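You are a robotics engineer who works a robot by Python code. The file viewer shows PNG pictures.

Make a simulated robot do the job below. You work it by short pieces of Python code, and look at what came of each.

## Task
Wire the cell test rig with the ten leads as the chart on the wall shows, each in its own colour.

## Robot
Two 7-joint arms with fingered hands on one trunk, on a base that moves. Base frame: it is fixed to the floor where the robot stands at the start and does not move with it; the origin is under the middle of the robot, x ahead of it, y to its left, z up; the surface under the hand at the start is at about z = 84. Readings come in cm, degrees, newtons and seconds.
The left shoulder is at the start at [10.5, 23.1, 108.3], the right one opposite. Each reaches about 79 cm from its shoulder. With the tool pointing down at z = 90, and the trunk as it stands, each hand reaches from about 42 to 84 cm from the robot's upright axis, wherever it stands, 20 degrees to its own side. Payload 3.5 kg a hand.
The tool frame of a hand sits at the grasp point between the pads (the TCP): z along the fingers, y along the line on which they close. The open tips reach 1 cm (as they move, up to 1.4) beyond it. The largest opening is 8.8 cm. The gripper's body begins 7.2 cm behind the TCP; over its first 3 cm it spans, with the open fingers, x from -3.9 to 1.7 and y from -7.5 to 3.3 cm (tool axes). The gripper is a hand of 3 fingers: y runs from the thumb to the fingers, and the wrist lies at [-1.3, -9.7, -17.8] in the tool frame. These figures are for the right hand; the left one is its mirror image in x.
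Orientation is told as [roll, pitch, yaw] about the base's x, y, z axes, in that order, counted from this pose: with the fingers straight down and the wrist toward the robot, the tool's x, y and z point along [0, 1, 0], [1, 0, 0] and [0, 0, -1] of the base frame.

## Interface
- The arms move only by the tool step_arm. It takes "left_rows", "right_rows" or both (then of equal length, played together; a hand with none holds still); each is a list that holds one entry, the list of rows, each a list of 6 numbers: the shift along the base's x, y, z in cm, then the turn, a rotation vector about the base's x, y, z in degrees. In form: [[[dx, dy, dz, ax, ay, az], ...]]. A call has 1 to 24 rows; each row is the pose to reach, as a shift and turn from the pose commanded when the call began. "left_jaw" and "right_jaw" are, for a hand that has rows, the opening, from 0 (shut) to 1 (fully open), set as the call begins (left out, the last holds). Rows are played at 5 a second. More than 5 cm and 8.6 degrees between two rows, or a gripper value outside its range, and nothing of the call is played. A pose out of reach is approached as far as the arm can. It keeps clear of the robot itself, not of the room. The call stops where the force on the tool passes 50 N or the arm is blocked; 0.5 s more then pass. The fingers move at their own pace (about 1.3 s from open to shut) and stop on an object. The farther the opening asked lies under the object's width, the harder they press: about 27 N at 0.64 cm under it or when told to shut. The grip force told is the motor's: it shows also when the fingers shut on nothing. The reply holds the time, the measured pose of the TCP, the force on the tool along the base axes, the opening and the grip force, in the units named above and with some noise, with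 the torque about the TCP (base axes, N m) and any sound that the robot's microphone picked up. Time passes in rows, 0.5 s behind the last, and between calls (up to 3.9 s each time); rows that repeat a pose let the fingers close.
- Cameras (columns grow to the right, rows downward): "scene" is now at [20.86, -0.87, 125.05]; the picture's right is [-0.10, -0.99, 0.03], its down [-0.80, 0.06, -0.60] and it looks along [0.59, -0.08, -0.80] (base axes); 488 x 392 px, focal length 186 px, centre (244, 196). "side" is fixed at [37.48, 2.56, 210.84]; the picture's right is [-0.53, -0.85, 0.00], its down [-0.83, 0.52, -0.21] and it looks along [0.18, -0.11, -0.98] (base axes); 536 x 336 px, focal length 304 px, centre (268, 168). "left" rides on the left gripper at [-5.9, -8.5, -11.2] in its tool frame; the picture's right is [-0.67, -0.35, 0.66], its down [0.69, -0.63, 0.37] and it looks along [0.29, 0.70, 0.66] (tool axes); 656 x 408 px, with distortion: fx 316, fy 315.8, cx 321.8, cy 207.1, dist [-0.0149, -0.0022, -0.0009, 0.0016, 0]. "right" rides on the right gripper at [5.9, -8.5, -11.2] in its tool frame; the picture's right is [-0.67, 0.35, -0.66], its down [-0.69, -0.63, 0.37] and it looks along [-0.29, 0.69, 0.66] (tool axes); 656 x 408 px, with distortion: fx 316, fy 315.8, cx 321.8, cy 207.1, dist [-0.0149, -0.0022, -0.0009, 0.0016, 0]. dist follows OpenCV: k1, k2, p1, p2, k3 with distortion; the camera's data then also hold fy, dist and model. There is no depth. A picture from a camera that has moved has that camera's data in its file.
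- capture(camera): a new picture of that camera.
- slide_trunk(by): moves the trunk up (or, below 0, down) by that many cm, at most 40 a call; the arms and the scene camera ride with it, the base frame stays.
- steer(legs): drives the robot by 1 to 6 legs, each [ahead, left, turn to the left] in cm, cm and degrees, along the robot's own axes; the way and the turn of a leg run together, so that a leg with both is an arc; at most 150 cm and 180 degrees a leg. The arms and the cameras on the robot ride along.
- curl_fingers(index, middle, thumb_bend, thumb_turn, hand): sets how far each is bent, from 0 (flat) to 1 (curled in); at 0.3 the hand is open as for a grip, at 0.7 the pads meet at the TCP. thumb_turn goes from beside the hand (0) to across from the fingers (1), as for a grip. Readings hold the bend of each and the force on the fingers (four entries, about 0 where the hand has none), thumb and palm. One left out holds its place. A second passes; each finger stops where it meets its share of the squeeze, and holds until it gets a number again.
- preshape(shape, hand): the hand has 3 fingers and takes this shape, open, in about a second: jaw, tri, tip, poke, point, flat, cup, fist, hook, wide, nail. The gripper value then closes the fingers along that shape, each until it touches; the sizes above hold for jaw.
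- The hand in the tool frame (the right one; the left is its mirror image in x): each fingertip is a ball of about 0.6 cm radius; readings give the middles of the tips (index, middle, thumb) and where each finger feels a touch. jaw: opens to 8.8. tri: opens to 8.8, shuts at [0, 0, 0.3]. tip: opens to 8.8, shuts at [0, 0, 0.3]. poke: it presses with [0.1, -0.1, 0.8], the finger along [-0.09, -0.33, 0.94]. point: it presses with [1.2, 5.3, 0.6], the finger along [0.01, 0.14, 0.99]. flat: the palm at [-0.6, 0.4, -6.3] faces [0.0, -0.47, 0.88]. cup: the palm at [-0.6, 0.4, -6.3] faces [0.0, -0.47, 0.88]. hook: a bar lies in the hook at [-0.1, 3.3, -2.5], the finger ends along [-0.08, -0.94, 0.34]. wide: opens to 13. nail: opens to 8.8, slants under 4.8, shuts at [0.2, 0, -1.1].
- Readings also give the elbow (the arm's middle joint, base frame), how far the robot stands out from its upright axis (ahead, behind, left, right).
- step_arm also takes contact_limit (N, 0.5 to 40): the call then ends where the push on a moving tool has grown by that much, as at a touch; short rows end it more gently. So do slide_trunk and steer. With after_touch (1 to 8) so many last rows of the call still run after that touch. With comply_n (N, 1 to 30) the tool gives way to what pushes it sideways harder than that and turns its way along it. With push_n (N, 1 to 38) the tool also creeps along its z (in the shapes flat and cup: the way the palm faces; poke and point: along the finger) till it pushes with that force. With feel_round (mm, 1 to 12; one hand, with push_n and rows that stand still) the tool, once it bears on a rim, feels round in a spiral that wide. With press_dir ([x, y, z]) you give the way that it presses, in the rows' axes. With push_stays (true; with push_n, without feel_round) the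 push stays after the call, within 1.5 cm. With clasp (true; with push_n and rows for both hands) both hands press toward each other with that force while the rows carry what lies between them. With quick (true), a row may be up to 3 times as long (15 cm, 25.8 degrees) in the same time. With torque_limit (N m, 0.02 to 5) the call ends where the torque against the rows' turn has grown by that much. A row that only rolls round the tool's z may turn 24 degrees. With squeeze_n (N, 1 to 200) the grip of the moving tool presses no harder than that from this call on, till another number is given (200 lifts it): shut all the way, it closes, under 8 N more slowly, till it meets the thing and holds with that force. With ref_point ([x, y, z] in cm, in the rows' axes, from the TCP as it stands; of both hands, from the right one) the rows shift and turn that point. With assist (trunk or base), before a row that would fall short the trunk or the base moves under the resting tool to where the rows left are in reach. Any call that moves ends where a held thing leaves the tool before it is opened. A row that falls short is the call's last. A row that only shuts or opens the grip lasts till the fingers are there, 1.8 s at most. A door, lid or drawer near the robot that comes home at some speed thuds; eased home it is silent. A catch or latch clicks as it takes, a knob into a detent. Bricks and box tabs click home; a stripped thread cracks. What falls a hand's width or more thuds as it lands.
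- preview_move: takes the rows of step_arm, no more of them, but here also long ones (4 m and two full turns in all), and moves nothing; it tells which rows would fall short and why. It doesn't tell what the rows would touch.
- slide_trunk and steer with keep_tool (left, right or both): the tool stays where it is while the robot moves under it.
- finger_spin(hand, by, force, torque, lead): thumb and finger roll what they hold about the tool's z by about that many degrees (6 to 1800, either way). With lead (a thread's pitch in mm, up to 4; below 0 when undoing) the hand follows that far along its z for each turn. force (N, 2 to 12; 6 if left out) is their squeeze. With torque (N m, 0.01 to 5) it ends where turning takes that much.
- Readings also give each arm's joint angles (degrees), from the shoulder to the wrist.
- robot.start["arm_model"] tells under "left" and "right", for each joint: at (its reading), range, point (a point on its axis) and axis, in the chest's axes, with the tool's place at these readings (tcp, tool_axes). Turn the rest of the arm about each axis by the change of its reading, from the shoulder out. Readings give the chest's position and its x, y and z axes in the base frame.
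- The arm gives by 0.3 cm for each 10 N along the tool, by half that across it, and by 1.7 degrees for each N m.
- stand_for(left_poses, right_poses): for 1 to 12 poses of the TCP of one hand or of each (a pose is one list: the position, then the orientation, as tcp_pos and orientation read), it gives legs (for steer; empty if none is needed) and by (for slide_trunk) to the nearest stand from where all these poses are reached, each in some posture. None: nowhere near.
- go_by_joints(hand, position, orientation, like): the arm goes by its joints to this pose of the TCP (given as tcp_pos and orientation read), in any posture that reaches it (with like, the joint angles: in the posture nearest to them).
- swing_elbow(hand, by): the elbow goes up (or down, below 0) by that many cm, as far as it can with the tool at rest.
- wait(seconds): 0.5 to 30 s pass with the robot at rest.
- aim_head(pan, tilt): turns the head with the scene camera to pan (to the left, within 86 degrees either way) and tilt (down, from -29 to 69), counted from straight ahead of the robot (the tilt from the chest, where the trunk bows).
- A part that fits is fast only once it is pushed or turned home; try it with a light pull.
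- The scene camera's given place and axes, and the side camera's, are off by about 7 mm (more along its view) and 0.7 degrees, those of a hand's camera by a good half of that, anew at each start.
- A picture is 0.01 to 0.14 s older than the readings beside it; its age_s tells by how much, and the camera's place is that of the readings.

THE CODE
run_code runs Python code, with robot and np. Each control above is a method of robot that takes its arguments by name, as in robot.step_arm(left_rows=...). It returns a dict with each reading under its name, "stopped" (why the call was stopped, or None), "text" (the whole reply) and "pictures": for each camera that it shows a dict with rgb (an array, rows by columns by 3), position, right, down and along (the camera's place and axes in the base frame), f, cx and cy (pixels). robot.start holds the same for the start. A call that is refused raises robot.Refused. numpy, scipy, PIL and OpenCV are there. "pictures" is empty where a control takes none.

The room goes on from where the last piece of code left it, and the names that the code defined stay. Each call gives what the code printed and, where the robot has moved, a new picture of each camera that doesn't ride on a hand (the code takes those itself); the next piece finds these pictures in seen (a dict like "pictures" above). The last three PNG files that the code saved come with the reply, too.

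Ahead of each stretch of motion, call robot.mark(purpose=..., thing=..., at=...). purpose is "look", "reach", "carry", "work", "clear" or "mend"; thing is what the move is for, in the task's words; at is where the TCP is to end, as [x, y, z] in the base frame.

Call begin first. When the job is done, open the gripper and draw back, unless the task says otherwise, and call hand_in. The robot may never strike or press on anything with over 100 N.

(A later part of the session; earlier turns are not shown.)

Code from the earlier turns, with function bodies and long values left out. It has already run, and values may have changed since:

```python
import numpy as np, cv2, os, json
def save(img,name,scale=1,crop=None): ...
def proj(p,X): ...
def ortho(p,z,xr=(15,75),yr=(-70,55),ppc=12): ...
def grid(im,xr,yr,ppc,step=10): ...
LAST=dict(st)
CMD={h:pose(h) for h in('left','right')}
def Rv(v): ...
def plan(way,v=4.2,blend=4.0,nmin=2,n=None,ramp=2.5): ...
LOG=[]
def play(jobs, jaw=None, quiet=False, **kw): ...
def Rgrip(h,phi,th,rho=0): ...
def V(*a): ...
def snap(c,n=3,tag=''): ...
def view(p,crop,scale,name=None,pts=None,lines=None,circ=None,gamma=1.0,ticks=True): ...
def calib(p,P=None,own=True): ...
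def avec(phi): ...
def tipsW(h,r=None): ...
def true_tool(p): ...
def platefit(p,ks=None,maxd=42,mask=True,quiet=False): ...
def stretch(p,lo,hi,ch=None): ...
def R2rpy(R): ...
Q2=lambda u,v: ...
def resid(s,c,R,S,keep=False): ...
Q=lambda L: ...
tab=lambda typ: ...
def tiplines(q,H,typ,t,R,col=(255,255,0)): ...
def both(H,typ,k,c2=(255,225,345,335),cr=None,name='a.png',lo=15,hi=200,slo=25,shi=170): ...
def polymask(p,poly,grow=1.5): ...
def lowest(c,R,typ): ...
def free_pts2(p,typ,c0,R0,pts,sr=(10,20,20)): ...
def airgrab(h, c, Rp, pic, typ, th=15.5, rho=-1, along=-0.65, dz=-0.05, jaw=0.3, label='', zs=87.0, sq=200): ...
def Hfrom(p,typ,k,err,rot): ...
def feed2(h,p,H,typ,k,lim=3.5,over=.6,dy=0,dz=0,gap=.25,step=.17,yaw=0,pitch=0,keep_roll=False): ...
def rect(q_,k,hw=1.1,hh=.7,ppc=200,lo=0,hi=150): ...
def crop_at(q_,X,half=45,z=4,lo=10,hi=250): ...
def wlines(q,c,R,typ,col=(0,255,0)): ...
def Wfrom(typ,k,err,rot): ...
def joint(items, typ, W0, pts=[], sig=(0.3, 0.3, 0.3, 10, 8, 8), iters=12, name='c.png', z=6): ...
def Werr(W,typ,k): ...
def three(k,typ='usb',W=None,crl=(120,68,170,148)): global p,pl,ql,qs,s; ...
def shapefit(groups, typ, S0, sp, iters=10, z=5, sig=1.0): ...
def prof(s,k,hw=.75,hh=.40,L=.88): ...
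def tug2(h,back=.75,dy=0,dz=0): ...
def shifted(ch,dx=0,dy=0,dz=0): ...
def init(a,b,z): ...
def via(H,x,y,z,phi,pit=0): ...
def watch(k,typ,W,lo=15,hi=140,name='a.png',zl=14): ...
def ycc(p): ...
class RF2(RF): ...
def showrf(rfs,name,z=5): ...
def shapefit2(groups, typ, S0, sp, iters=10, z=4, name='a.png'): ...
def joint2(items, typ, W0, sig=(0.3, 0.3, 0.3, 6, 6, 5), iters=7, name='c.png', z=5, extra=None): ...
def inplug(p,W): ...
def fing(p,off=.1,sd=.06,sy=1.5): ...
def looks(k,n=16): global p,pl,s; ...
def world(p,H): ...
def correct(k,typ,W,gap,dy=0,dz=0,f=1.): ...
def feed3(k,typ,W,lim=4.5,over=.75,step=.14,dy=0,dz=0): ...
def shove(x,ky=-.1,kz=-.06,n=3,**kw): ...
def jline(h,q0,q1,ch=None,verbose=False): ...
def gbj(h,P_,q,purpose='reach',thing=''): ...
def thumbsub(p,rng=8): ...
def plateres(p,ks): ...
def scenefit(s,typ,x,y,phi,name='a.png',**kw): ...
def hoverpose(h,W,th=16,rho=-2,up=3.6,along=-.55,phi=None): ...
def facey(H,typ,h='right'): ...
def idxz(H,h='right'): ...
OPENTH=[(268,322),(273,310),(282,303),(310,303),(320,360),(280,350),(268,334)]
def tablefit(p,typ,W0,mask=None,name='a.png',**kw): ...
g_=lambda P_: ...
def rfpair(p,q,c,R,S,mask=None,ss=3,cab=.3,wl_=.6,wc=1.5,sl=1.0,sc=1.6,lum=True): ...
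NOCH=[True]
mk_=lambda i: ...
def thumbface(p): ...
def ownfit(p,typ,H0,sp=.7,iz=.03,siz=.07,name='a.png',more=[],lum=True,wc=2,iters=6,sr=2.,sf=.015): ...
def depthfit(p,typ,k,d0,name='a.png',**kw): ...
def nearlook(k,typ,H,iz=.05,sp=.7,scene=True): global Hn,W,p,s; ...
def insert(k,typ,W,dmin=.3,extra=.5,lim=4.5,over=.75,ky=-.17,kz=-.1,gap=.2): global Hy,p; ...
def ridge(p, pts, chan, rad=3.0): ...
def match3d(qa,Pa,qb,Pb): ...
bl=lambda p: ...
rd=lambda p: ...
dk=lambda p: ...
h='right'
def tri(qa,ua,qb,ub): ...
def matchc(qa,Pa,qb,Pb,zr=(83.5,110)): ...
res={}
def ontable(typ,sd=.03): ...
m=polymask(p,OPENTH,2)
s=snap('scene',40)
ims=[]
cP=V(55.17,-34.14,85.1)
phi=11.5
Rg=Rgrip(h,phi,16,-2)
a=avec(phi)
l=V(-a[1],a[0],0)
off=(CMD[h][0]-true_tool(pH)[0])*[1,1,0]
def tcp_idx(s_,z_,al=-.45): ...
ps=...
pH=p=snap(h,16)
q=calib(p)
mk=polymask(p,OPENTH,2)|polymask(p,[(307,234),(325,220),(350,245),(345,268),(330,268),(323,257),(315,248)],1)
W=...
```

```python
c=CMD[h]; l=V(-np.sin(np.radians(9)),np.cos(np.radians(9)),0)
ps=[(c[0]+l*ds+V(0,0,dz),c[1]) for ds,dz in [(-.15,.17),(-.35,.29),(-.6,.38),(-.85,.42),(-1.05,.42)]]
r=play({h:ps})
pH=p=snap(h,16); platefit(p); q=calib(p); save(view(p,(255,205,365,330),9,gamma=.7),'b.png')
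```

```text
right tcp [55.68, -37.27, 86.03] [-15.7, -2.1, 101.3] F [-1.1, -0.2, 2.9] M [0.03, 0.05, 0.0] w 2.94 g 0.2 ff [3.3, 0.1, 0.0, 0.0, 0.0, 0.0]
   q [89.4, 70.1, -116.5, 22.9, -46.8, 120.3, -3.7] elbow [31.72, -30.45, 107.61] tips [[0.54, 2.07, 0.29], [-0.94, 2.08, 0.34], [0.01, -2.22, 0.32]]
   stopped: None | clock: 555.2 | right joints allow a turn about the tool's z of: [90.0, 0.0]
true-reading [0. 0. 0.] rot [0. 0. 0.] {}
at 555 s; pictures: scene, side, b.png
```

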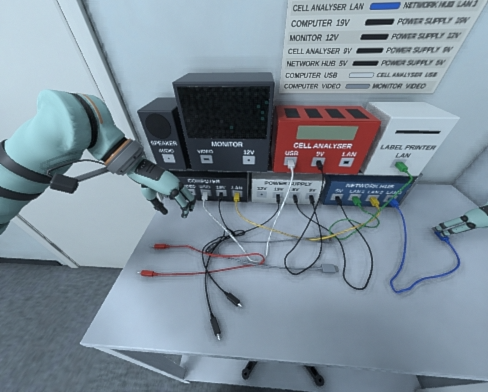

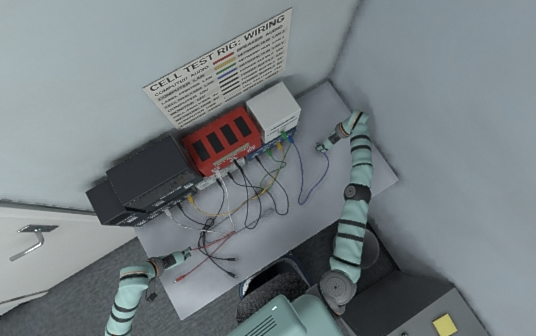

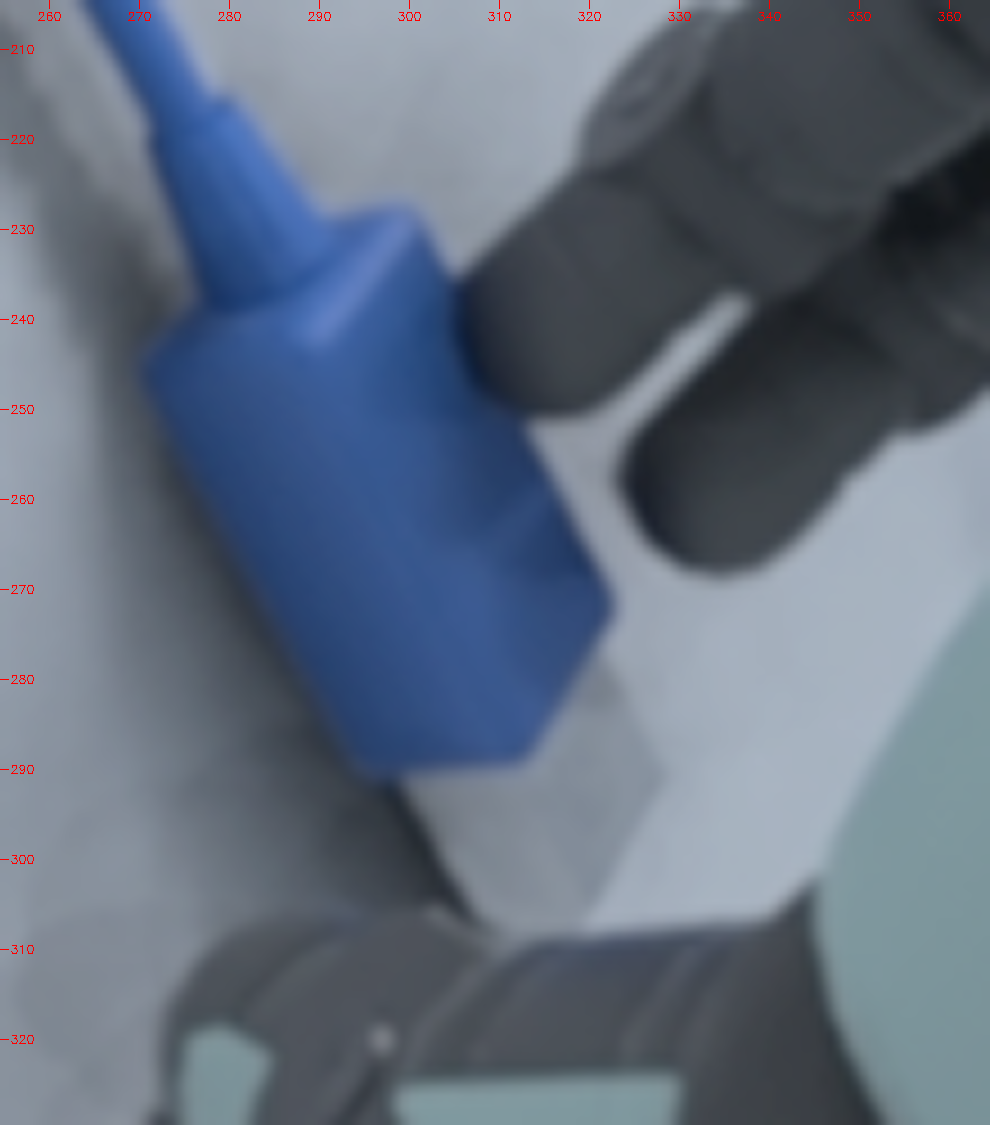

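```python
mk=polymask(p,OPENTH,2)|polymask(p,[(304,236),(325,220),(350,245),(345,268),(330,268),(323,257),(312,252),(306,246)],1)
W=joint2([(p,mk,dict(sl=1.0,wl_=.4,wc=2))],'lan',(V(55.3,-35.5,84.81),Rv([0,0,8])),sig=(.5,.5,.04,3,1.5,6),name=None,iters=8); print(W[0],R2rpy(W[1])); inplug(p,W)
phi=R2rpy(W[1])[2]; W=(V(W[0][0],W[0][1],84.81),Rv([0,0,phi])); off=(CMD[h][0]-true_tool(p)[0])*[1,1,0]
hov=hoverpose(h,W,up=1.5); hov=(hov[0]+off,hov[1]); c=CMD[h]
ps=[(c[0]+V(0,.05,.4),c[1])]+plan([(c[0]+V(0,.05,.4),c[1]),hov],v=1.,ramp=1.5); print(c[0],hov[0])
robot.mark(purpose='reach',thing='blue lead plug (for CELL ANALYSER LAN)',at=[round(float(x),1) for x in hov[0]])
r=play({h:ps})
pH=p=snap(h,16); platefit(p); q=calib(p); save(view(p,(245,225,355,340),9,gamma=.7,lines=wlines(q,*W,'lan')),'b.png')
```

```text
change [ 0.06 -0.08 -0.13 -8.08 -0.25  4.77] +- [0.02 0.02 0.02 0.62 0.27 0.31] tip sd [0.02 0.02] rms [7.8, 4.1]
[ 55.37 -35.57  84.68] [-8.08  0.09 12.77]
tips in plug [[-0.46, 0.23, 1.04], [0.98, 0.14, 1.39], [-0.05, -4.03, 0.4]]
[ 55.57 -37.17  86.25] [ 54.62 -35.54  86.72]
right tcp [54.73, -35.59, 86.35] [-16.2, -1.9, 102.8] F [-0.1, 0.2, 0.6] M [0.01, 0.02, 0.01] w 2.97 g 0.0 ff [0.0, 0.1, 0.1, 0.1, 0.1, 0.0]
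   q [94.7, 78.1, -115.5, 41.0, -45.5, 107.8, 4.9] elbow [29.02, -32.32, 110.88] tips [[0.49, 2.09, 0.35], [-0.94, 2.08, 0.34], [0.01, -2.22, 0.32]]
   stopped: None | clock: 556.2 | right joints allow a turn about the tool's z of: [90.0, -250.0]
true-reading [-0.04  0.13  0.06] rot [0.02 0.13 0.12] {'anL': (13, 0.18), 'h3': (3, 0.18)}
at 556 s; pictures: scene, side, b.png
```

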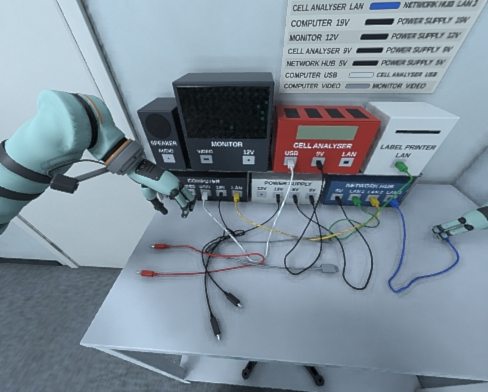

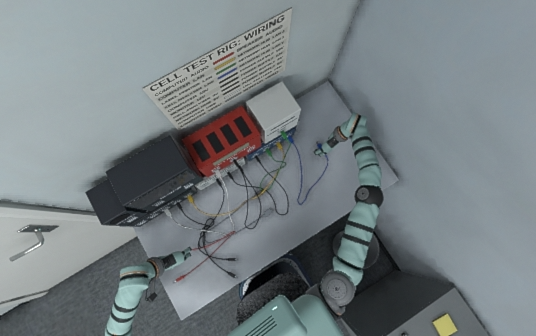

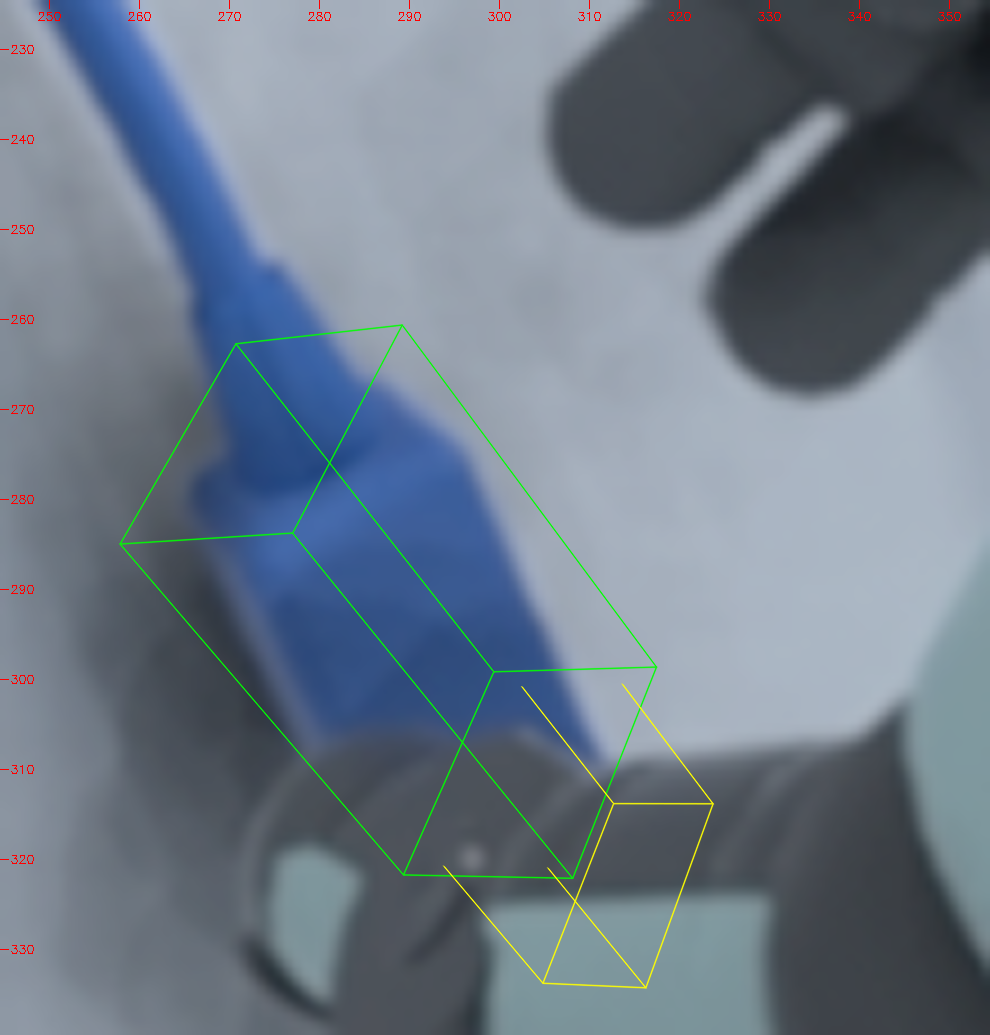

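```python
m=polymask(p,OPENTH,2); ims=[]
for ro,ph in ((-60,5),(-75,8)):
    W=joint2([(p,m,dict(sl=1.0,wl_=.4,wc=2))],'lan',(V(55.4,-35.2,85.1),Rv([0,0,ph])@Rv([ro,0,0])),sig=(.5,.4,.4,15,1.5,6),name=None,iters=9,extra=ontable('lan')); print(W[0],R2rpy(W[1])); res['R',ro]=W
    ims.append(view(p,(245,235,335,335),10,lines=wlines(q,*W,'lan'),gamma=.7))
save(np.hstack(ims),'b.png')
s=snap('scene',20); sd=snap('side',30); xr=(36,64); yr=(-44,-18)
save(np.hstack([grid(ortho(calib(s),84.6,xr,yr,32),xr,yr,32),grid(ortho(calib(sd),84.6,xr,yr,32),xr,yr,32)]),'a.png')
```

```text
change [ -0.06   0.13  -0.09 -12.26  -1.12   4.19] +- [0.01 0.02 0.01 0.52 0.2  0.27] tip sd [0.02 0.01] rms [9.5, 5.0]
[ 55.34 -35.22  84.95] [-72.19   3.37   7.72]
change [  0.07   0.19  -0.17 -10.69  -0.51   1.41] +- [0.02 0.02 0.01 0.53 0.25 0.3 ] tip sd [0.02 0.01] rms [8.1, 4.8]
[ 55.48 -35.3   84.88] [-85.68   1.3    8.74]
at 556 s; pictures: b.png, a.png
```

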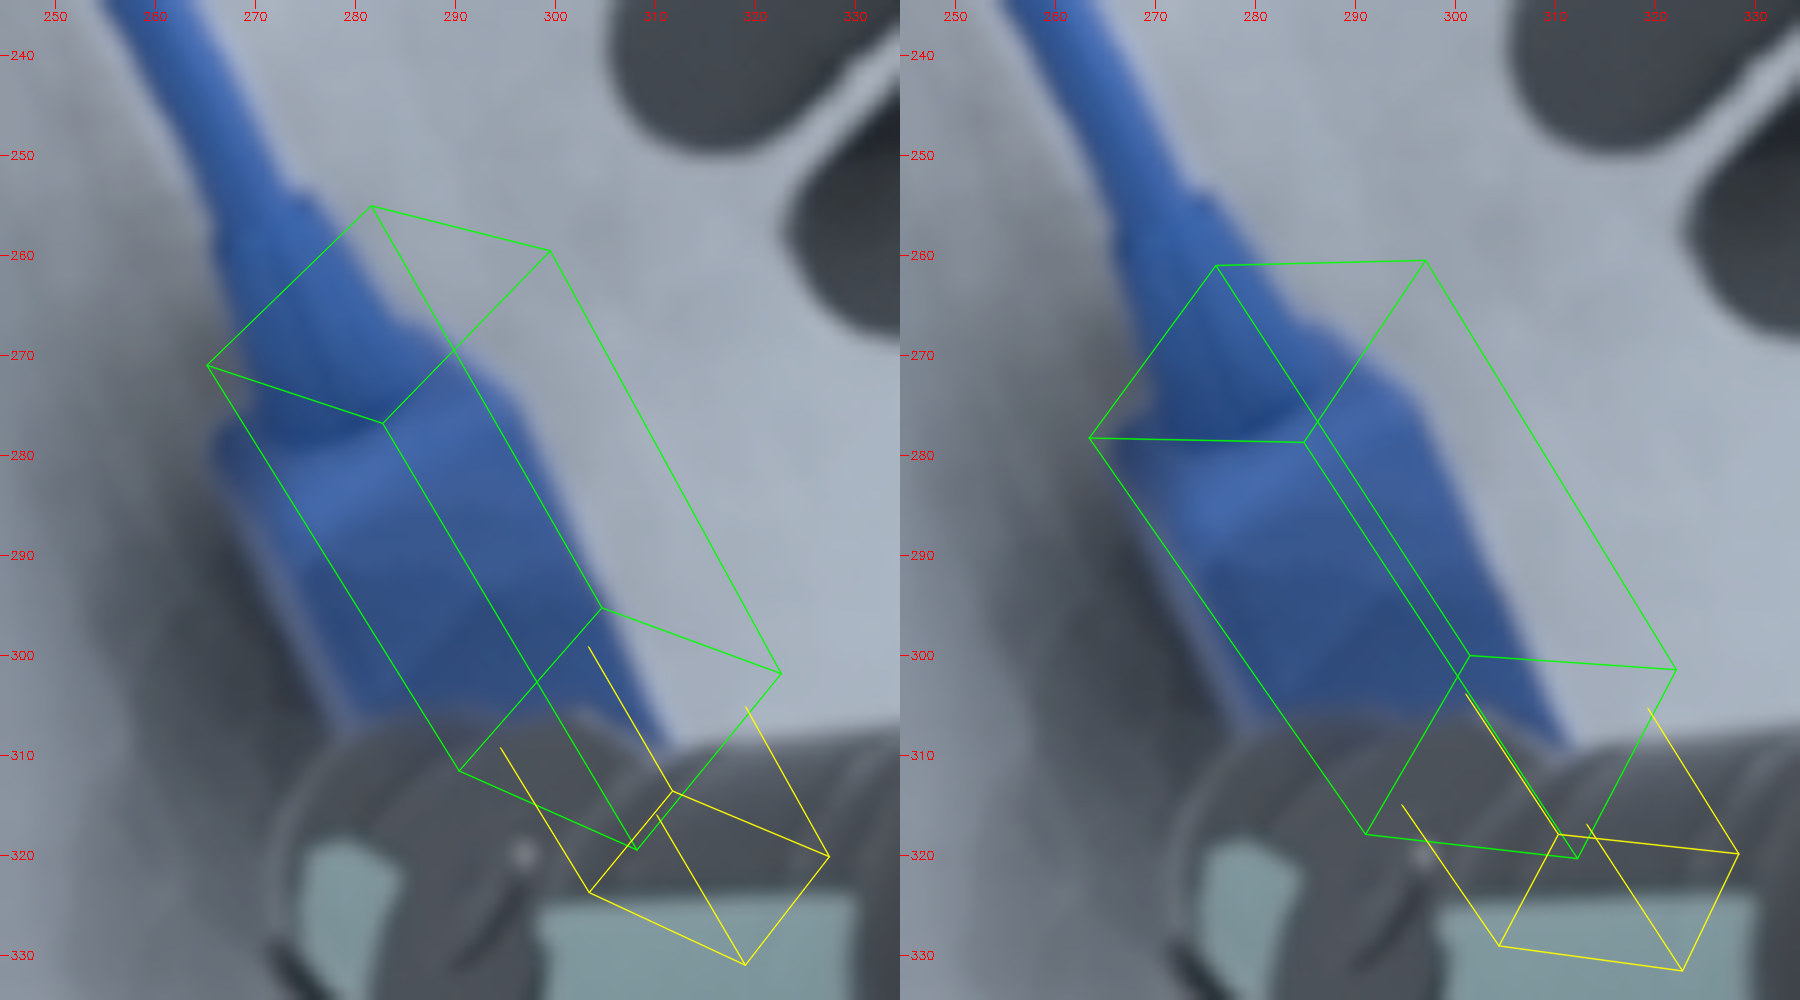

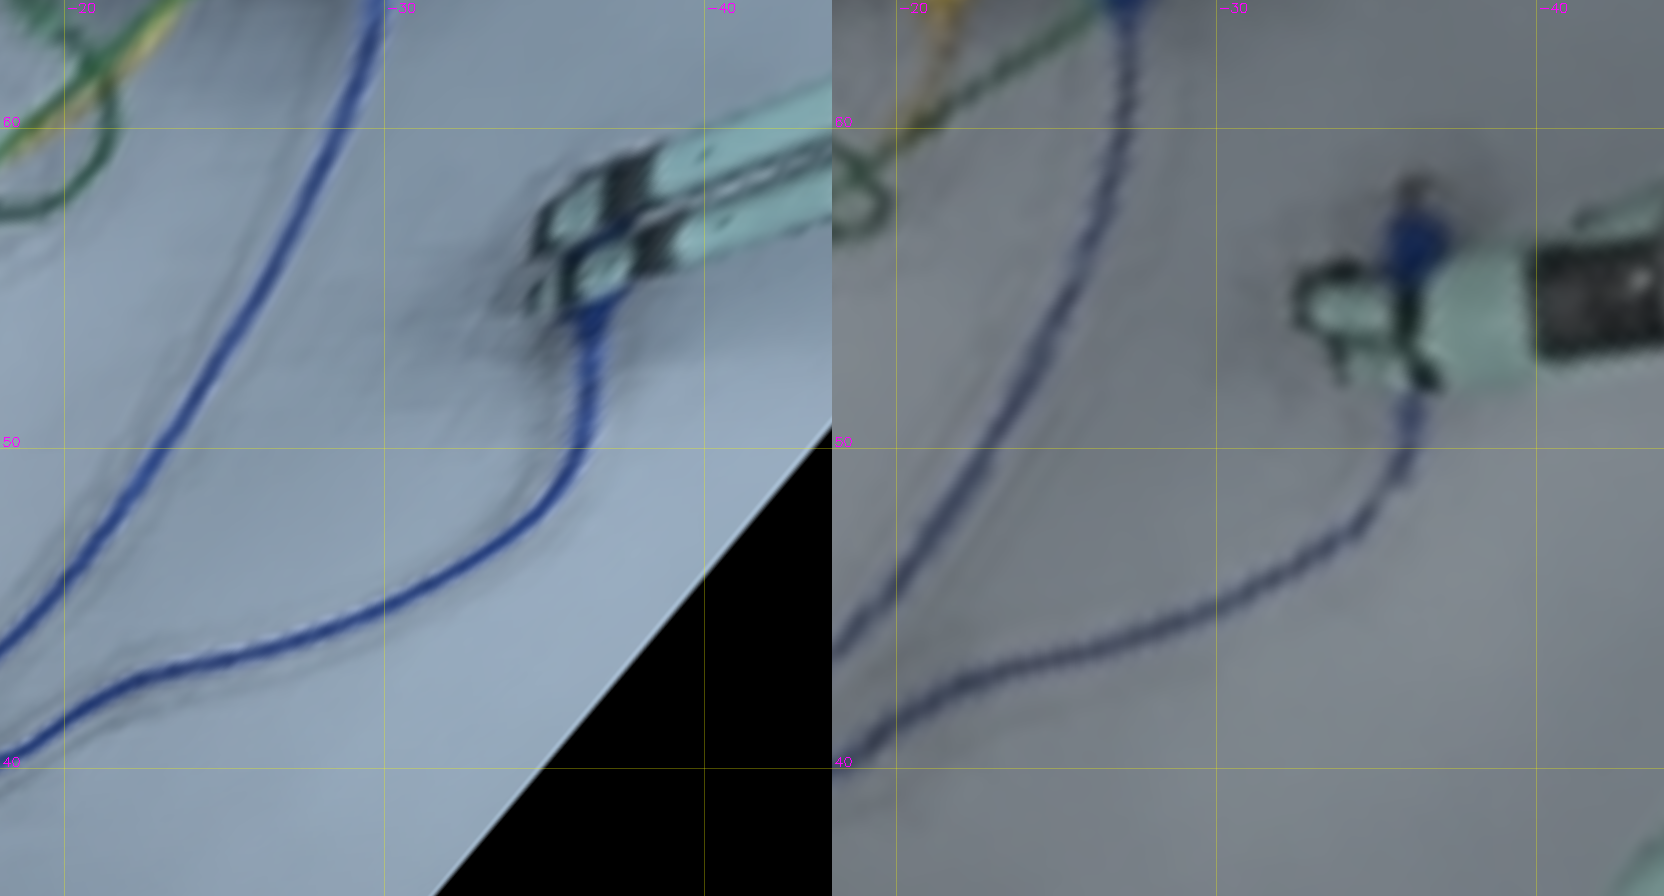

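```python
import time,inspect
h='right';k='anL';typ='lan';NOCH[0]=False
p=pH=snap(h,24,'hover blue2'); platefit(p); q=calib(p)
W=joint2([(p,polymask(p,OPENTH,2),dict(sl=1,wl_=.4,wc=2))],'lan',(V(55.5,-35.8,85.1),Rv([0,0,0])@Rv([-52,0,0])),sig=(.5,.4,.4,15,1.5,6),extra=ontable('lan'),name='a.png')
print(W[0],R2rpy(W[1]))
u=proj(q,W[0])[0].round().astype(int); cr=(u[0]-60,u[1]-50,u[0]+60,u[1]+50)
save(np.hstack([view(g_(p),cr,7,lines=wlines(q,*W,typ)),view(g_(p),cr,7)]),'b.png')
save(view(g_(p),(0,0,656,408),2),'c.png')
print(tipsW(h))
```

```text
true-reading [-0.04  0.13  0.06] rot [0.02 0.13 0.12] {'anL': (13, 0.19), 'h3': (3, 0.18)}
change [ 0.1  -0.07 -0.14 -0.95  2.14 -0.5 ] +- [0.01 0.02 0.   0.35 0.14 0.46] tip sd [0.03 0.01] rms [3.1, 1.3]
[ 55.6  -35.96  85.06] [-52.96   0.9   -2.  ]
[[ 53.9  -33.62  85.95]
 [ 55.24 -33.34  86.35]
 [ 55.3  -37.73  85.97]]
at 556 s; pictures: a.png, b.png, c.png
```

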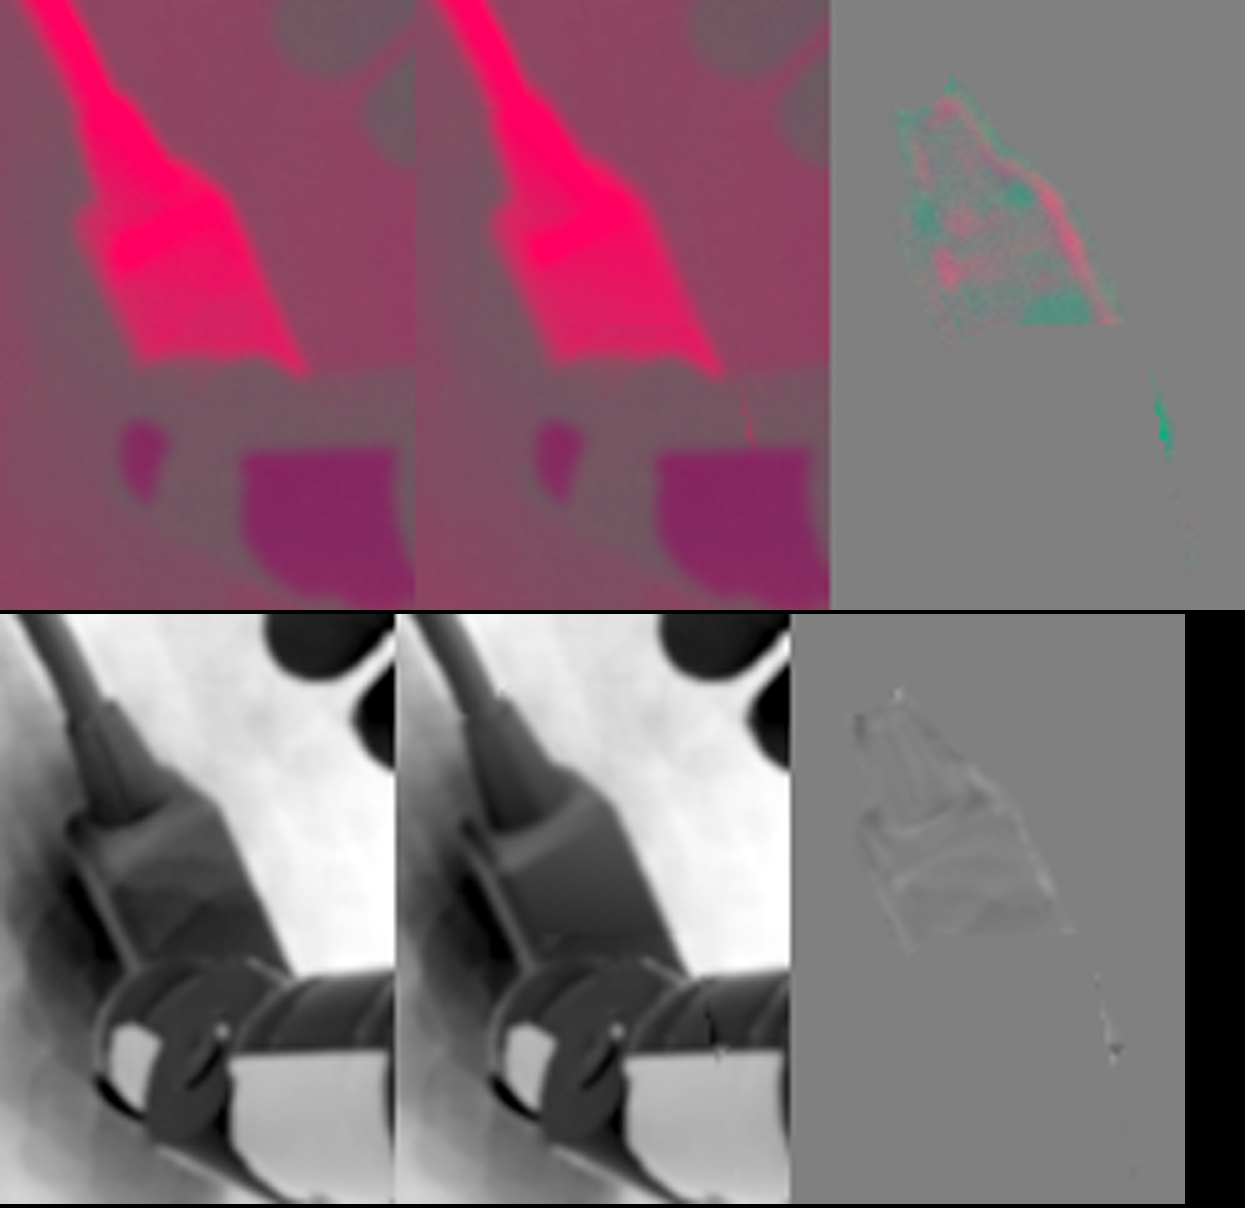

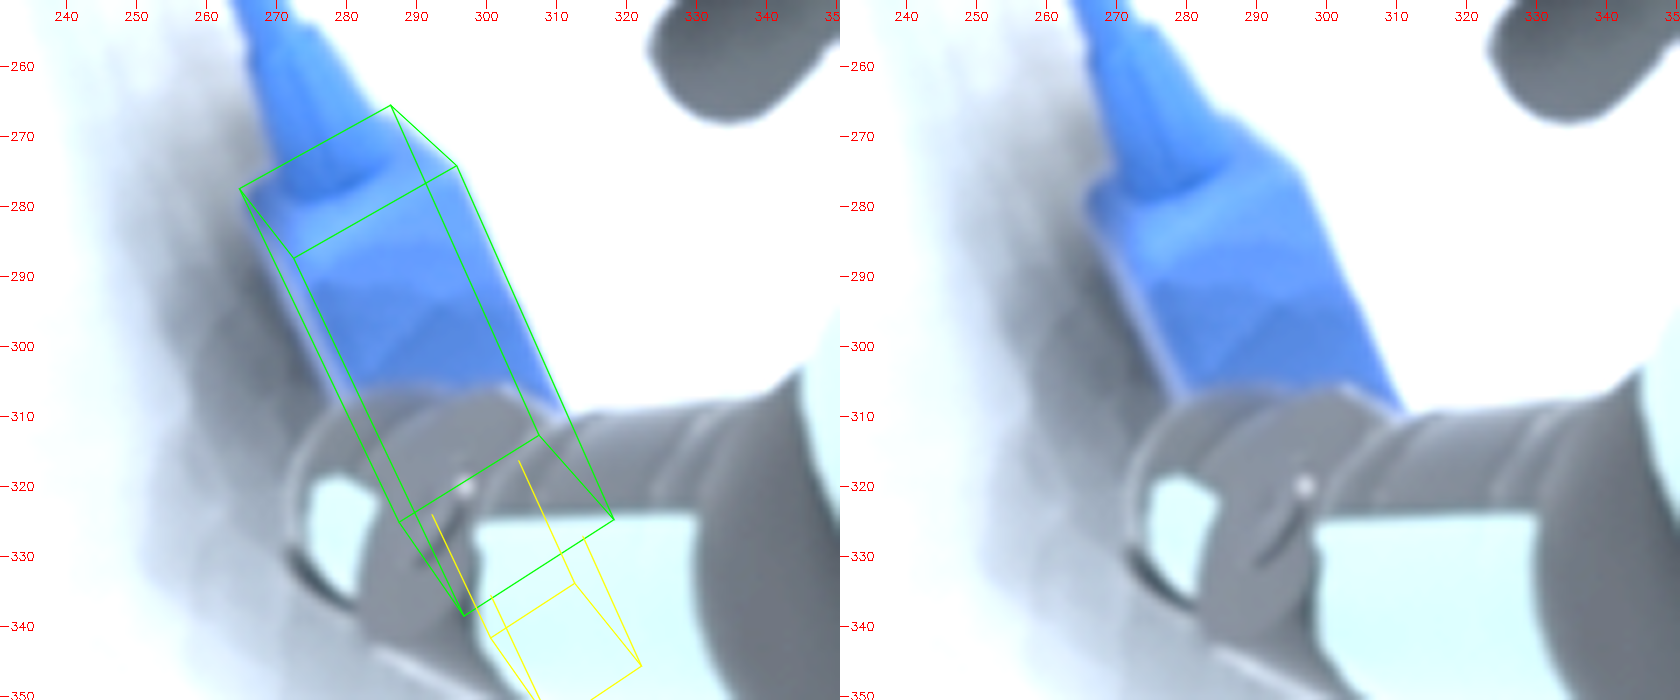

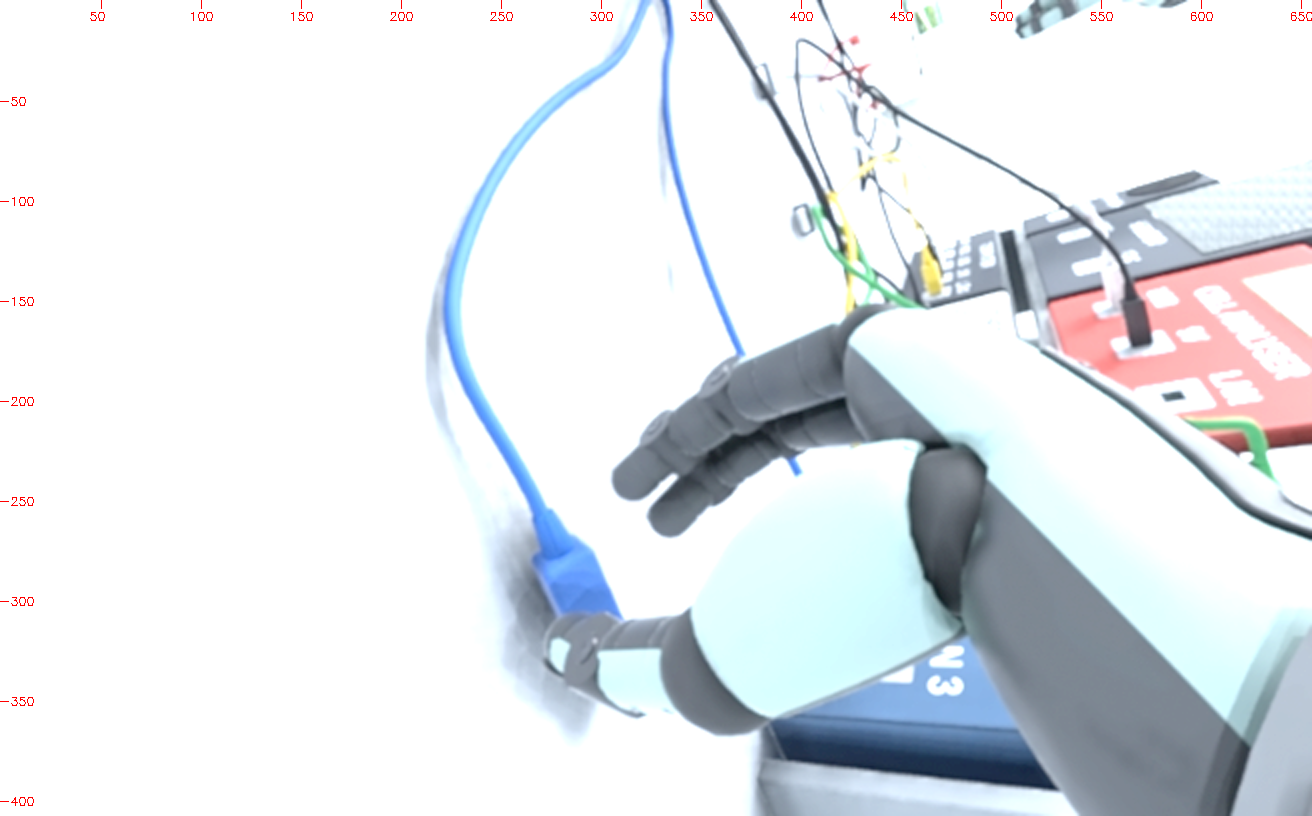

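```python
W_r=W
for r in LOG[::-1][:400]:
    if 'right_fingertips' in r:
        t=np.array(r['right_fingertips']); d=t[0,1]-t[2,1]
        if d<3.2: print(round(r.get('time',0),1) if 'time' in r else '',t.round(2).tolist(),r.get('right_opening'),r.get('right_grip_force'))
        if d<3.2 and r.get('time',1e9)<500: break
print([k_ for k_ in LAST if k_.startswith('right') or 'time' in k_])
```

```text
-1.14, 0.23]] None None
 [[0.65, 0.83, 0.28], [-0.86, 0.9, 0.24], [0.0, -0.99, 0.18]] None None
 [[0.49, 0.88, 0.32], [-0.75, 0.99, 0.34], [0.13, -1.24, 0.19]] None None
 [[0.63, 0.89, 0.29], [-0.75, 0.99, 0.34], [0.32, -1.19, 0.14]] None None
 [[0.56, 0.9, 0.28], [-0.87, 0.96, 0.38], [0.16, -1.31, 0.23]] None None
 [[0.64, 1.02, 0.32], [-0.87, 0.96, 0.38], [-0.04, -1.3, 0.2]] None None
 [[0.54, 0.93, 0.29], [-1.01, 0.89, 0.26], [-0.04, -1.3, 0.2]] None None
 [[0.54, 0.93, 0.29], [-1.01, 0.89, 0.26], [0.11, -1.37, 0.22]] None None
 [[0.39, 0.96, 0.3], [-1.01, 0.88, 0.31], [-0.03, -1.29, 0.14]] None None
 [[0.57, 0.89, 0.38], [-0.78, 0.87, 0.32], [0.06, -1.16, 0.19]] None None
 [[0.61, 1.04, 0.38], [-0.78, 0.87, 0.32], [0.21, -1.19, 0.11]] None None
 [[0.68, 0.97, 0.4], [-0.78, 0.87, 0.32], [0.32, -1.13, 0.21]] None None
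 [[0.58, 0.96, 0.39], [-1.28, 0.84, 0.32], [0.33, -1.05, 0.23]] None None
 [[0.35, 0.86, 0.33], [-0.84, 0.8, 0.3], [0.04, -1.29, 0.29]] None None
 [[0.6, 0.91, 0.34], [-0.77, 0.99, 0.34], [0.08, -1.35, 0.26]] None None
 [[0.6, 0.91, 0.34], [-0.77, 0.99, 0.34], [0.08, -1.35, 0.26]] None None
 [[0.48, 1.0, 0.4], [-0.93, 0.97, 0.41], [0.03, -1.19, 0.25]] None None
 [[0.45, 0.81, 0.43], [-0.79, 1.0, 0.31], [-0.03, -1.34, 0.22]] None None
 [[0.44, 0.84, 0.37], [-0.91, 0.89, 0.26], [0.23, -1.24, 0.22]] None None
 [[0.79, 0.73, 0.36], [-0.91, 0.89, 0.26], [0.14, -1.34, 0.18]] None None
 [[0.43, 0.82, 0.41], [-0.9, 0.99, 0.34], [0.05, -1.27, 0.23]] None None
 [[0.43, 0.82, 0.41], [-0.93, 0.88, 0.31], [0.15, -1.41, 0.18]] None None
 [[0.49, 0.85, 0.38], [-0.91, 0.91, 0.19], [-0.15, -1.42, 0.24]] None None
 [[0.53, 0.73, 0.38], [-0.91, 0.91, 0.19], [-0.16, -1.27, 0.19]] None None
 [[0.46, 0.99, 0.29], [-0.89, 0.98, 0.23], [-0.02, -1.05, 0.22]] None None
 [[0.46, 0.99, 0.29], [-0.78, 1.05, 0.32], [0.13, -1.11, 0.17]] None None
 [[0.51, 1.06, 0.26], [-0.97, 0.98, 0.29], [0.01, -1.21, 0.18]] None None
 [[0.48, 0.95, 0.38], [-0.97, 0.98, 0.29], [0.11, -1.18, 0.27]] None None
 [[0.6, 1.09, 0.31], [-0.94, 0.96, 0.23], [0.11, -1.18, 0.27]] None None
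 [[0.45, 1.0, 0.23], [-0.95, 1.05, 0.33], [-0.01, -1.18, 0.21]] None None
 [[0.67, 1.14, 0.41], [-1.0, 0.98, 0.33], [0.28, -1.01, 0.17]] None None
 [[0.67, 1.14, 0.41], [-1.0, 0.98, 0.33], [0.41, -0.94, 0.27]] None None
 [[0.66, 1.17, 0.45], [-0.99, 0.87, 0.31], [0.17, -1.11, 0.31]] None None
 [[0.61, 1.07, 0.25], [-1.0, 1.0, 0.31], [0.07, -1.22, 0.26]] None None
 [[0.43, 1.12, 0.27], [-0.93, 1.1, 0.44], [0.08, -1.2, 0.3]] None None
 [[0.43, 1.12, 0.27], [-0.93, 1.1, 0.44], [0.08, -1.2, 0.3]] None None
 [[0.43, 1.12, 0.27], [-0.93, 1.1, 0.44], [0.08, -1.2, 0.3]] None None
 [[0.47, 0.84, 0.26], [-0.97, 1.03, 0.18], [-0.04, -1.1, 0.19]] None None
 [[0.47, 0.84, 0.26], [-0.97, 1.02, 0.29], [-0.04, -1.1, 0.19]] None None
 [[0.48, 0.69, 0.3], [-0.99, 1.07, 0.29], [-0.44, -1.05, -0.01]] None None
 [[0.45, 0.89, 0.32], [-0.9, 1.04, 0.31], [0.12, -0.96, 0.2]] None None
 [[0.45, 0.89, 0.32], [-0.9, 1.04, 0.31], [0.46, -1.01, 0.19]] None None
 [[0.37, 0.98, 0.28], [-0.9, 1.04, 0.31], [-0.11, -1.21, 0.21]] None None
 [[0.52, 0.91, 0.41], [-0.76, 1.2, 0.28], [-0.16, -1.26, 0.21]] None None
 [[0.62, 1.03, 0.28], [-0.84, 1.09, 0.28], [0.23, -1.13, 0.16]] None None
 [[0.62, 1.03, 0.28], [-1.03, 1.12, 0.34], [-0.03, -1.14, 0.11]] None None
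 [[0.62, 1.03, 0.28], [-1.03, 1.12, 0.34], [0.01, -1.24, 0.19]] None None
 [[0.62, 1.03, 0.28], [-0.87, 1.14, 0.35], [-0.09, -1.23, 0.25]] None None
 [[0.48, 0.89, 0.23], [-1.02, 1.29, 0.34], [0.08, -1.0, 0.48]] None None
 [[0.48, 0.89, 0.23], [-1.02, 1.29, 0.34], [0.11, -1.14, 0.56]] None None
 [[0.48, 0.89, 0.23], [-1.02, 1.29, 0.34], [0.23, -1.15, 0.46]] None None
 [[0.63, 1.01, 0.29], [-0.96, 1.61, 0.39], [-0.3, -0.75, 0.3]] None None
 [[0.68, 1.27, 0.36], [-1.07, 0.97, 0.34], [0.32, -0.89, 0.11]] None None
 [[0.6, 1.34, 0.38], [-0.98, 1.15, 0.4], [0.55, -0.93, 0.18]] None None
 [[0.54, 1.32, 0.36], [-0.83, 1.2, 0.41], [0.66, -0.79, 0.05]] None None
 [[0.56, 1.43, 0.36], [-0.85, 1.31, 0.45], [0.66, -0.79, 0.05]] None None
 [[0.56, 1.43, 0.36], [-0.85, 1.31, 0.45], [0.66, -0.79, 0.05]] None None
 [[0.56, 1.43, 0.36], [-0.79, 0.99, 0.3], [0.91, -0.8, 0.14]] None None
 [[0.74, 1.0, 0.3], [-0.79, 0.99, 0.3], [0.2, -1.22, 0.17]] None None
 [[0.68, 0.89, 0.36], [-0.89, 1.09, 0.2], [-0.01, -1.16, 0.21]] None None
 [[0.39, 0.99, 0.29], [-0.87, 1.04, 0.29], [0.07, -1.16, 0.2]] None None
 [[0.49, -0.2, -0.42], [-0.96, 0.02, -0.61], [-0.03, 0.82, -0.7]] None None
 [[0.44, -0.47, 0.12], [-0.9, -0.58, -0.07], [-0.23, 1.15, -0.44]] None None
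 [[0.49, -0.47, 0.03], [-0.9, -0.58, -0.07], [-0.11, 1.29, -0.41]] None None
 [[0.31, -0.54, -0.01], [-1.0, 0.14, 0.26], [-0.21, 0.93, -0.23]] None None
 [[0.47, -0.63, 0.06], [-1.19, 0.42, 0.4], [-0.29, 0.52, -0.09]] None None
 [[0.36, -0.28, 0.21], [-1.0, 0.31, 0.47], [-0.27, 0.22, -0.04]] None None
 [[0.45, 0.19, 0.32], [-0.89, 0.19, 0.26], [-0.09, -0.56, 0.19]] None None
 [[0.59, 0.85, 0.19], [-0.97, -0.06, -0.19], [0.12, -1.39, 0.21]] None None
 [[0.51, 0.99, 0.37], [-0.97, -0.06, -0.19], [0.6, -1.21, 0.21]] None None
 [[0.57, 0.87, 0.36], [-0.97, -0.06, -0.19], [-0.18, -1.19, 0.12]] None None
 [[0.57, 0.87, 0.36], [-0.97, -0.06, -0.19], [-0.18, -1.19, 0.12]] None None
 [[0.57, 0.87, 0.36], [-0.89, 0.81, 0.32], [0.0, -1.19, 0.16]] None None
 [[0.57, 0.87, 0.36], [-0.85, 0.9, 0.32], [0.0, -1.19, 0.16]] None None
 [[0.46, 0.92, 0.27], [-0.81, 0.77, 0.37], [0.02, -1.37, 0.28]] None None
 [[0.46, 0.92, 0.27], [-0.81, 0.77, 0.37], [0.09, -1.33, 0.21]] None None
 [[0.38, 0.88, 0.28], [-0.8, 0.78, 0.21], [-0.05, -1.27, 0.14]] None None
 [[0.66, 0.89, 0.26], [-0.98, 1.0, 0.41], [-0.13, -0.87, 0.17]] None None
 [[0.66, 0.89, 0.26], [-0.97, 0.89, 0.38], [0.25, -0.93, 0.18]] None None
 [[0.49, 0.89, 0.28], [-0.84, 0.93, 0.32], [0.18, -1.0, 0.25]] None None
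 [[0.49, 0.89, 0.28], [-0.75, 0.82, 0.35], [0.18, -1.0, 0.25]] None None
 [[0.49, 0.89, 0.28], [-0.75, 0.82, 0.35], [0.18, -1.0, 0.25]] None None
 [[0.08, 0.81, 0.37], [-0.7, -0.19, -5.07], [0.28, -0.94, 0.2]] None None
 [[0.05, 0.68, 0.26], [-0.7, -0.19, -5.07], [0.69, -1.09, 0.24]] None None
 [[0.05, 0.68, 0.26], [-0.7, -0.19, -5.07], [0.64, -1.04, 0.21]] None None
 [[0.05, 0.68, 0.26], [-0.75, -0.14, -4.95], [0.07, -1.12, 0.2]] None None
 [[0.15, 0.62, 0.32], [-0.79, -0.27, -5.03], [-0.13, -1.24, 0.21]] None None
 [[0.15, 0.62, 0.32], [-0.79, -0.27, -5.03], [-0.29, -1.25, 0.24]] None None
 [[0.09, 0.67, 0.4], [-0.66, -0.31, -4.13], [-0.08, -1.2, 0.37]] None None
 [[0.06, 0.9, 0.24], [-0.67, -0.04, -4.92], [-0.23, -0.91, 0.19]] None None
 [[0.06, 0.9, 0.24], [-0.67, -0.04, -4.92], [0.38, -0.86, 0.13]] None None
 [[0.06, 0.9, 0.24], [-0.67, -0.04, -4.92], [0.38, -0.86, 0.13]] None None
 [[0.06, 0.9, 0.24], [-0.67, -0.04, -4.92], [0.6, -0.83, 0.07]] None None
 [[0.06, 0.9, 0.24], [-0.67, -0.04, -4.92], [0.12, -0.86, 0.15]] None None
 [[0.08, 0.9, 0.25], [-0.67, -0.04, -4.92], [-0.07, -1.04, 0.23]] None None
 [[0.12, 0.99, 0.19], [-0.74, -0.25, -4.79], [-0.01, -0.96, 0.12]] None None
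 [[0.12, 0.99, 0.19], [-0.72, -0.29, -4.79], [0.01, -0.96, 0.19]] None None
 [[0.02, 1.0, 0.1], [-0.79, -0.3, -4.37], [0.01, -0.96, 0.19]] None None
 [[0.59, 0.93, 0.36], [-0.96, -0.29, -0.2], [-0.01, -0.83, 0.13]] None None
 [[0.64, 0.85, 0.42], [-0.68, 0.7, 0.31], [0.45, -1.08, 0.23]] None None
 [[0.64, 0.85, 0.42], [-0.68, 0.57, 0.3], [0.26, -1.0, 0.19]] None None
 [[0.64, 0.85, 0.42], [-0.68, 0.57, 0.3], [0.26, -1.0, 0.19]] None None
 [[0.64, 0.85, 0.42], [-0.61, 0.66, 0.3], [0.06, -0.91, 0.12]] None None
 [[0.64, 0.85, 0.42], [-1.11, 0.67, 0.48], [-0.08, -0.9, 0.13]] None None
 [[0.64, 0.62, 0.41], [-0.97, 0.68, 0.22], [-0.02, -1.0, 0.21]] None None
['right_tcp_pos', 'right_orientation', 'right_wrist_force', 'right_moment', 'right_gripper_width', 'right_gripper_force', 'right_shape', 'right_bend', 'right_finger forces', 'right_fingertips', 'right_joint angles', 'right_elbow', "right joints allow a turn about the tool's z of"]
at 556 s; pictures: none, as the robot has not moved
```

```python
c0=W_r[0].copy(); ph=-2; R=Rgrip(h,ph,16,-2); a_=avec(ph); l_=np.cross([0,0,1],a_)
off=CMD[h][0]-true_tool(pH)[0]; print(off)
TH=V(0,-1.3,.25)
def thp(s_,z_,al=-.6): return (V(c0[0],c0[1],0)+al*a_+s_*l_+V(0,0,z_)-R@TH+off*[1,1,0],R)
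robot.mark(purpose='reach',thing='blue lead, second plug',at=[round(v,1) for v in thp(-1.95,84.9)[0]])
e=thp(.15,87.05)
ps=plan([CMD[h],(CMD[h][0]+V(0,.2,1.0),Rgrip(h,6,16,-2)),e],blend=.6,v=2.2,ramp=1.5)
r=play({h:ps},quiet=True); print(tipsW(h))
r=play({h:[thp(.15,z_) for z_ in(87.05,86.9,86.7,86.5,86.3)]},jaw={h:.13},contact_limit=1.5); print(tipsW(h),np.round(LAST['right_fingertips'],2))
p=snap(h,10,'thumb on apex'); save(view(g_(p),(230,200,400,360),6),'a.png')
```

```text
[-0.06 -0.09  0.31]
[[ 54.66 -32.54  86.65]
 [ 56.03 -32.62  87.05]
 [ 54.94 -36.87  86.64]]
right tcp [54.94, -34.82, 86.59] [-16.0, -2.2, 87.7] F [-0.5, -0.1, -0.1] M [-0.03, 0.0, -0.02] w 1.09 g 0.1 ff [0.1, 0.0, 0.0, 0.0, 0.4, 0.0]
   q [98.7, 86.6, -115.9, 58.1, -36.4, 84.5, 28.5] elbow [25.31, -34.04, 112.96] tips [[0.56, 1.3, 0.34], [-0.89, 1.15, 0.26], [-0.05, -1.23, 0.29]]
   stopped: stopped in row 5 (right hand): the force on the tool changed by as much as was asked; the commanded pose now lies on the row's line, as far along as the tool got | clock: 559.6 | right joints allow a turn about the tool's z of: [70.0, -270.0] | stopped in row 5 (right hand): the force on the tool changed by as much as was asked; the commanded pose now lies on the row's line, as far along as the tool got
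[[ 54.55 -33.49  86.16]
 [ 55.91 -33.71  86.63]
 [ 55.02 -36.04  86.28]] [[ 0.56  1.3   0.34]
 [-0.89  1.15  0.26]
 [-0.05 -1.23  0.29]]
at 560 s; pictures: scene, side, a.png
```

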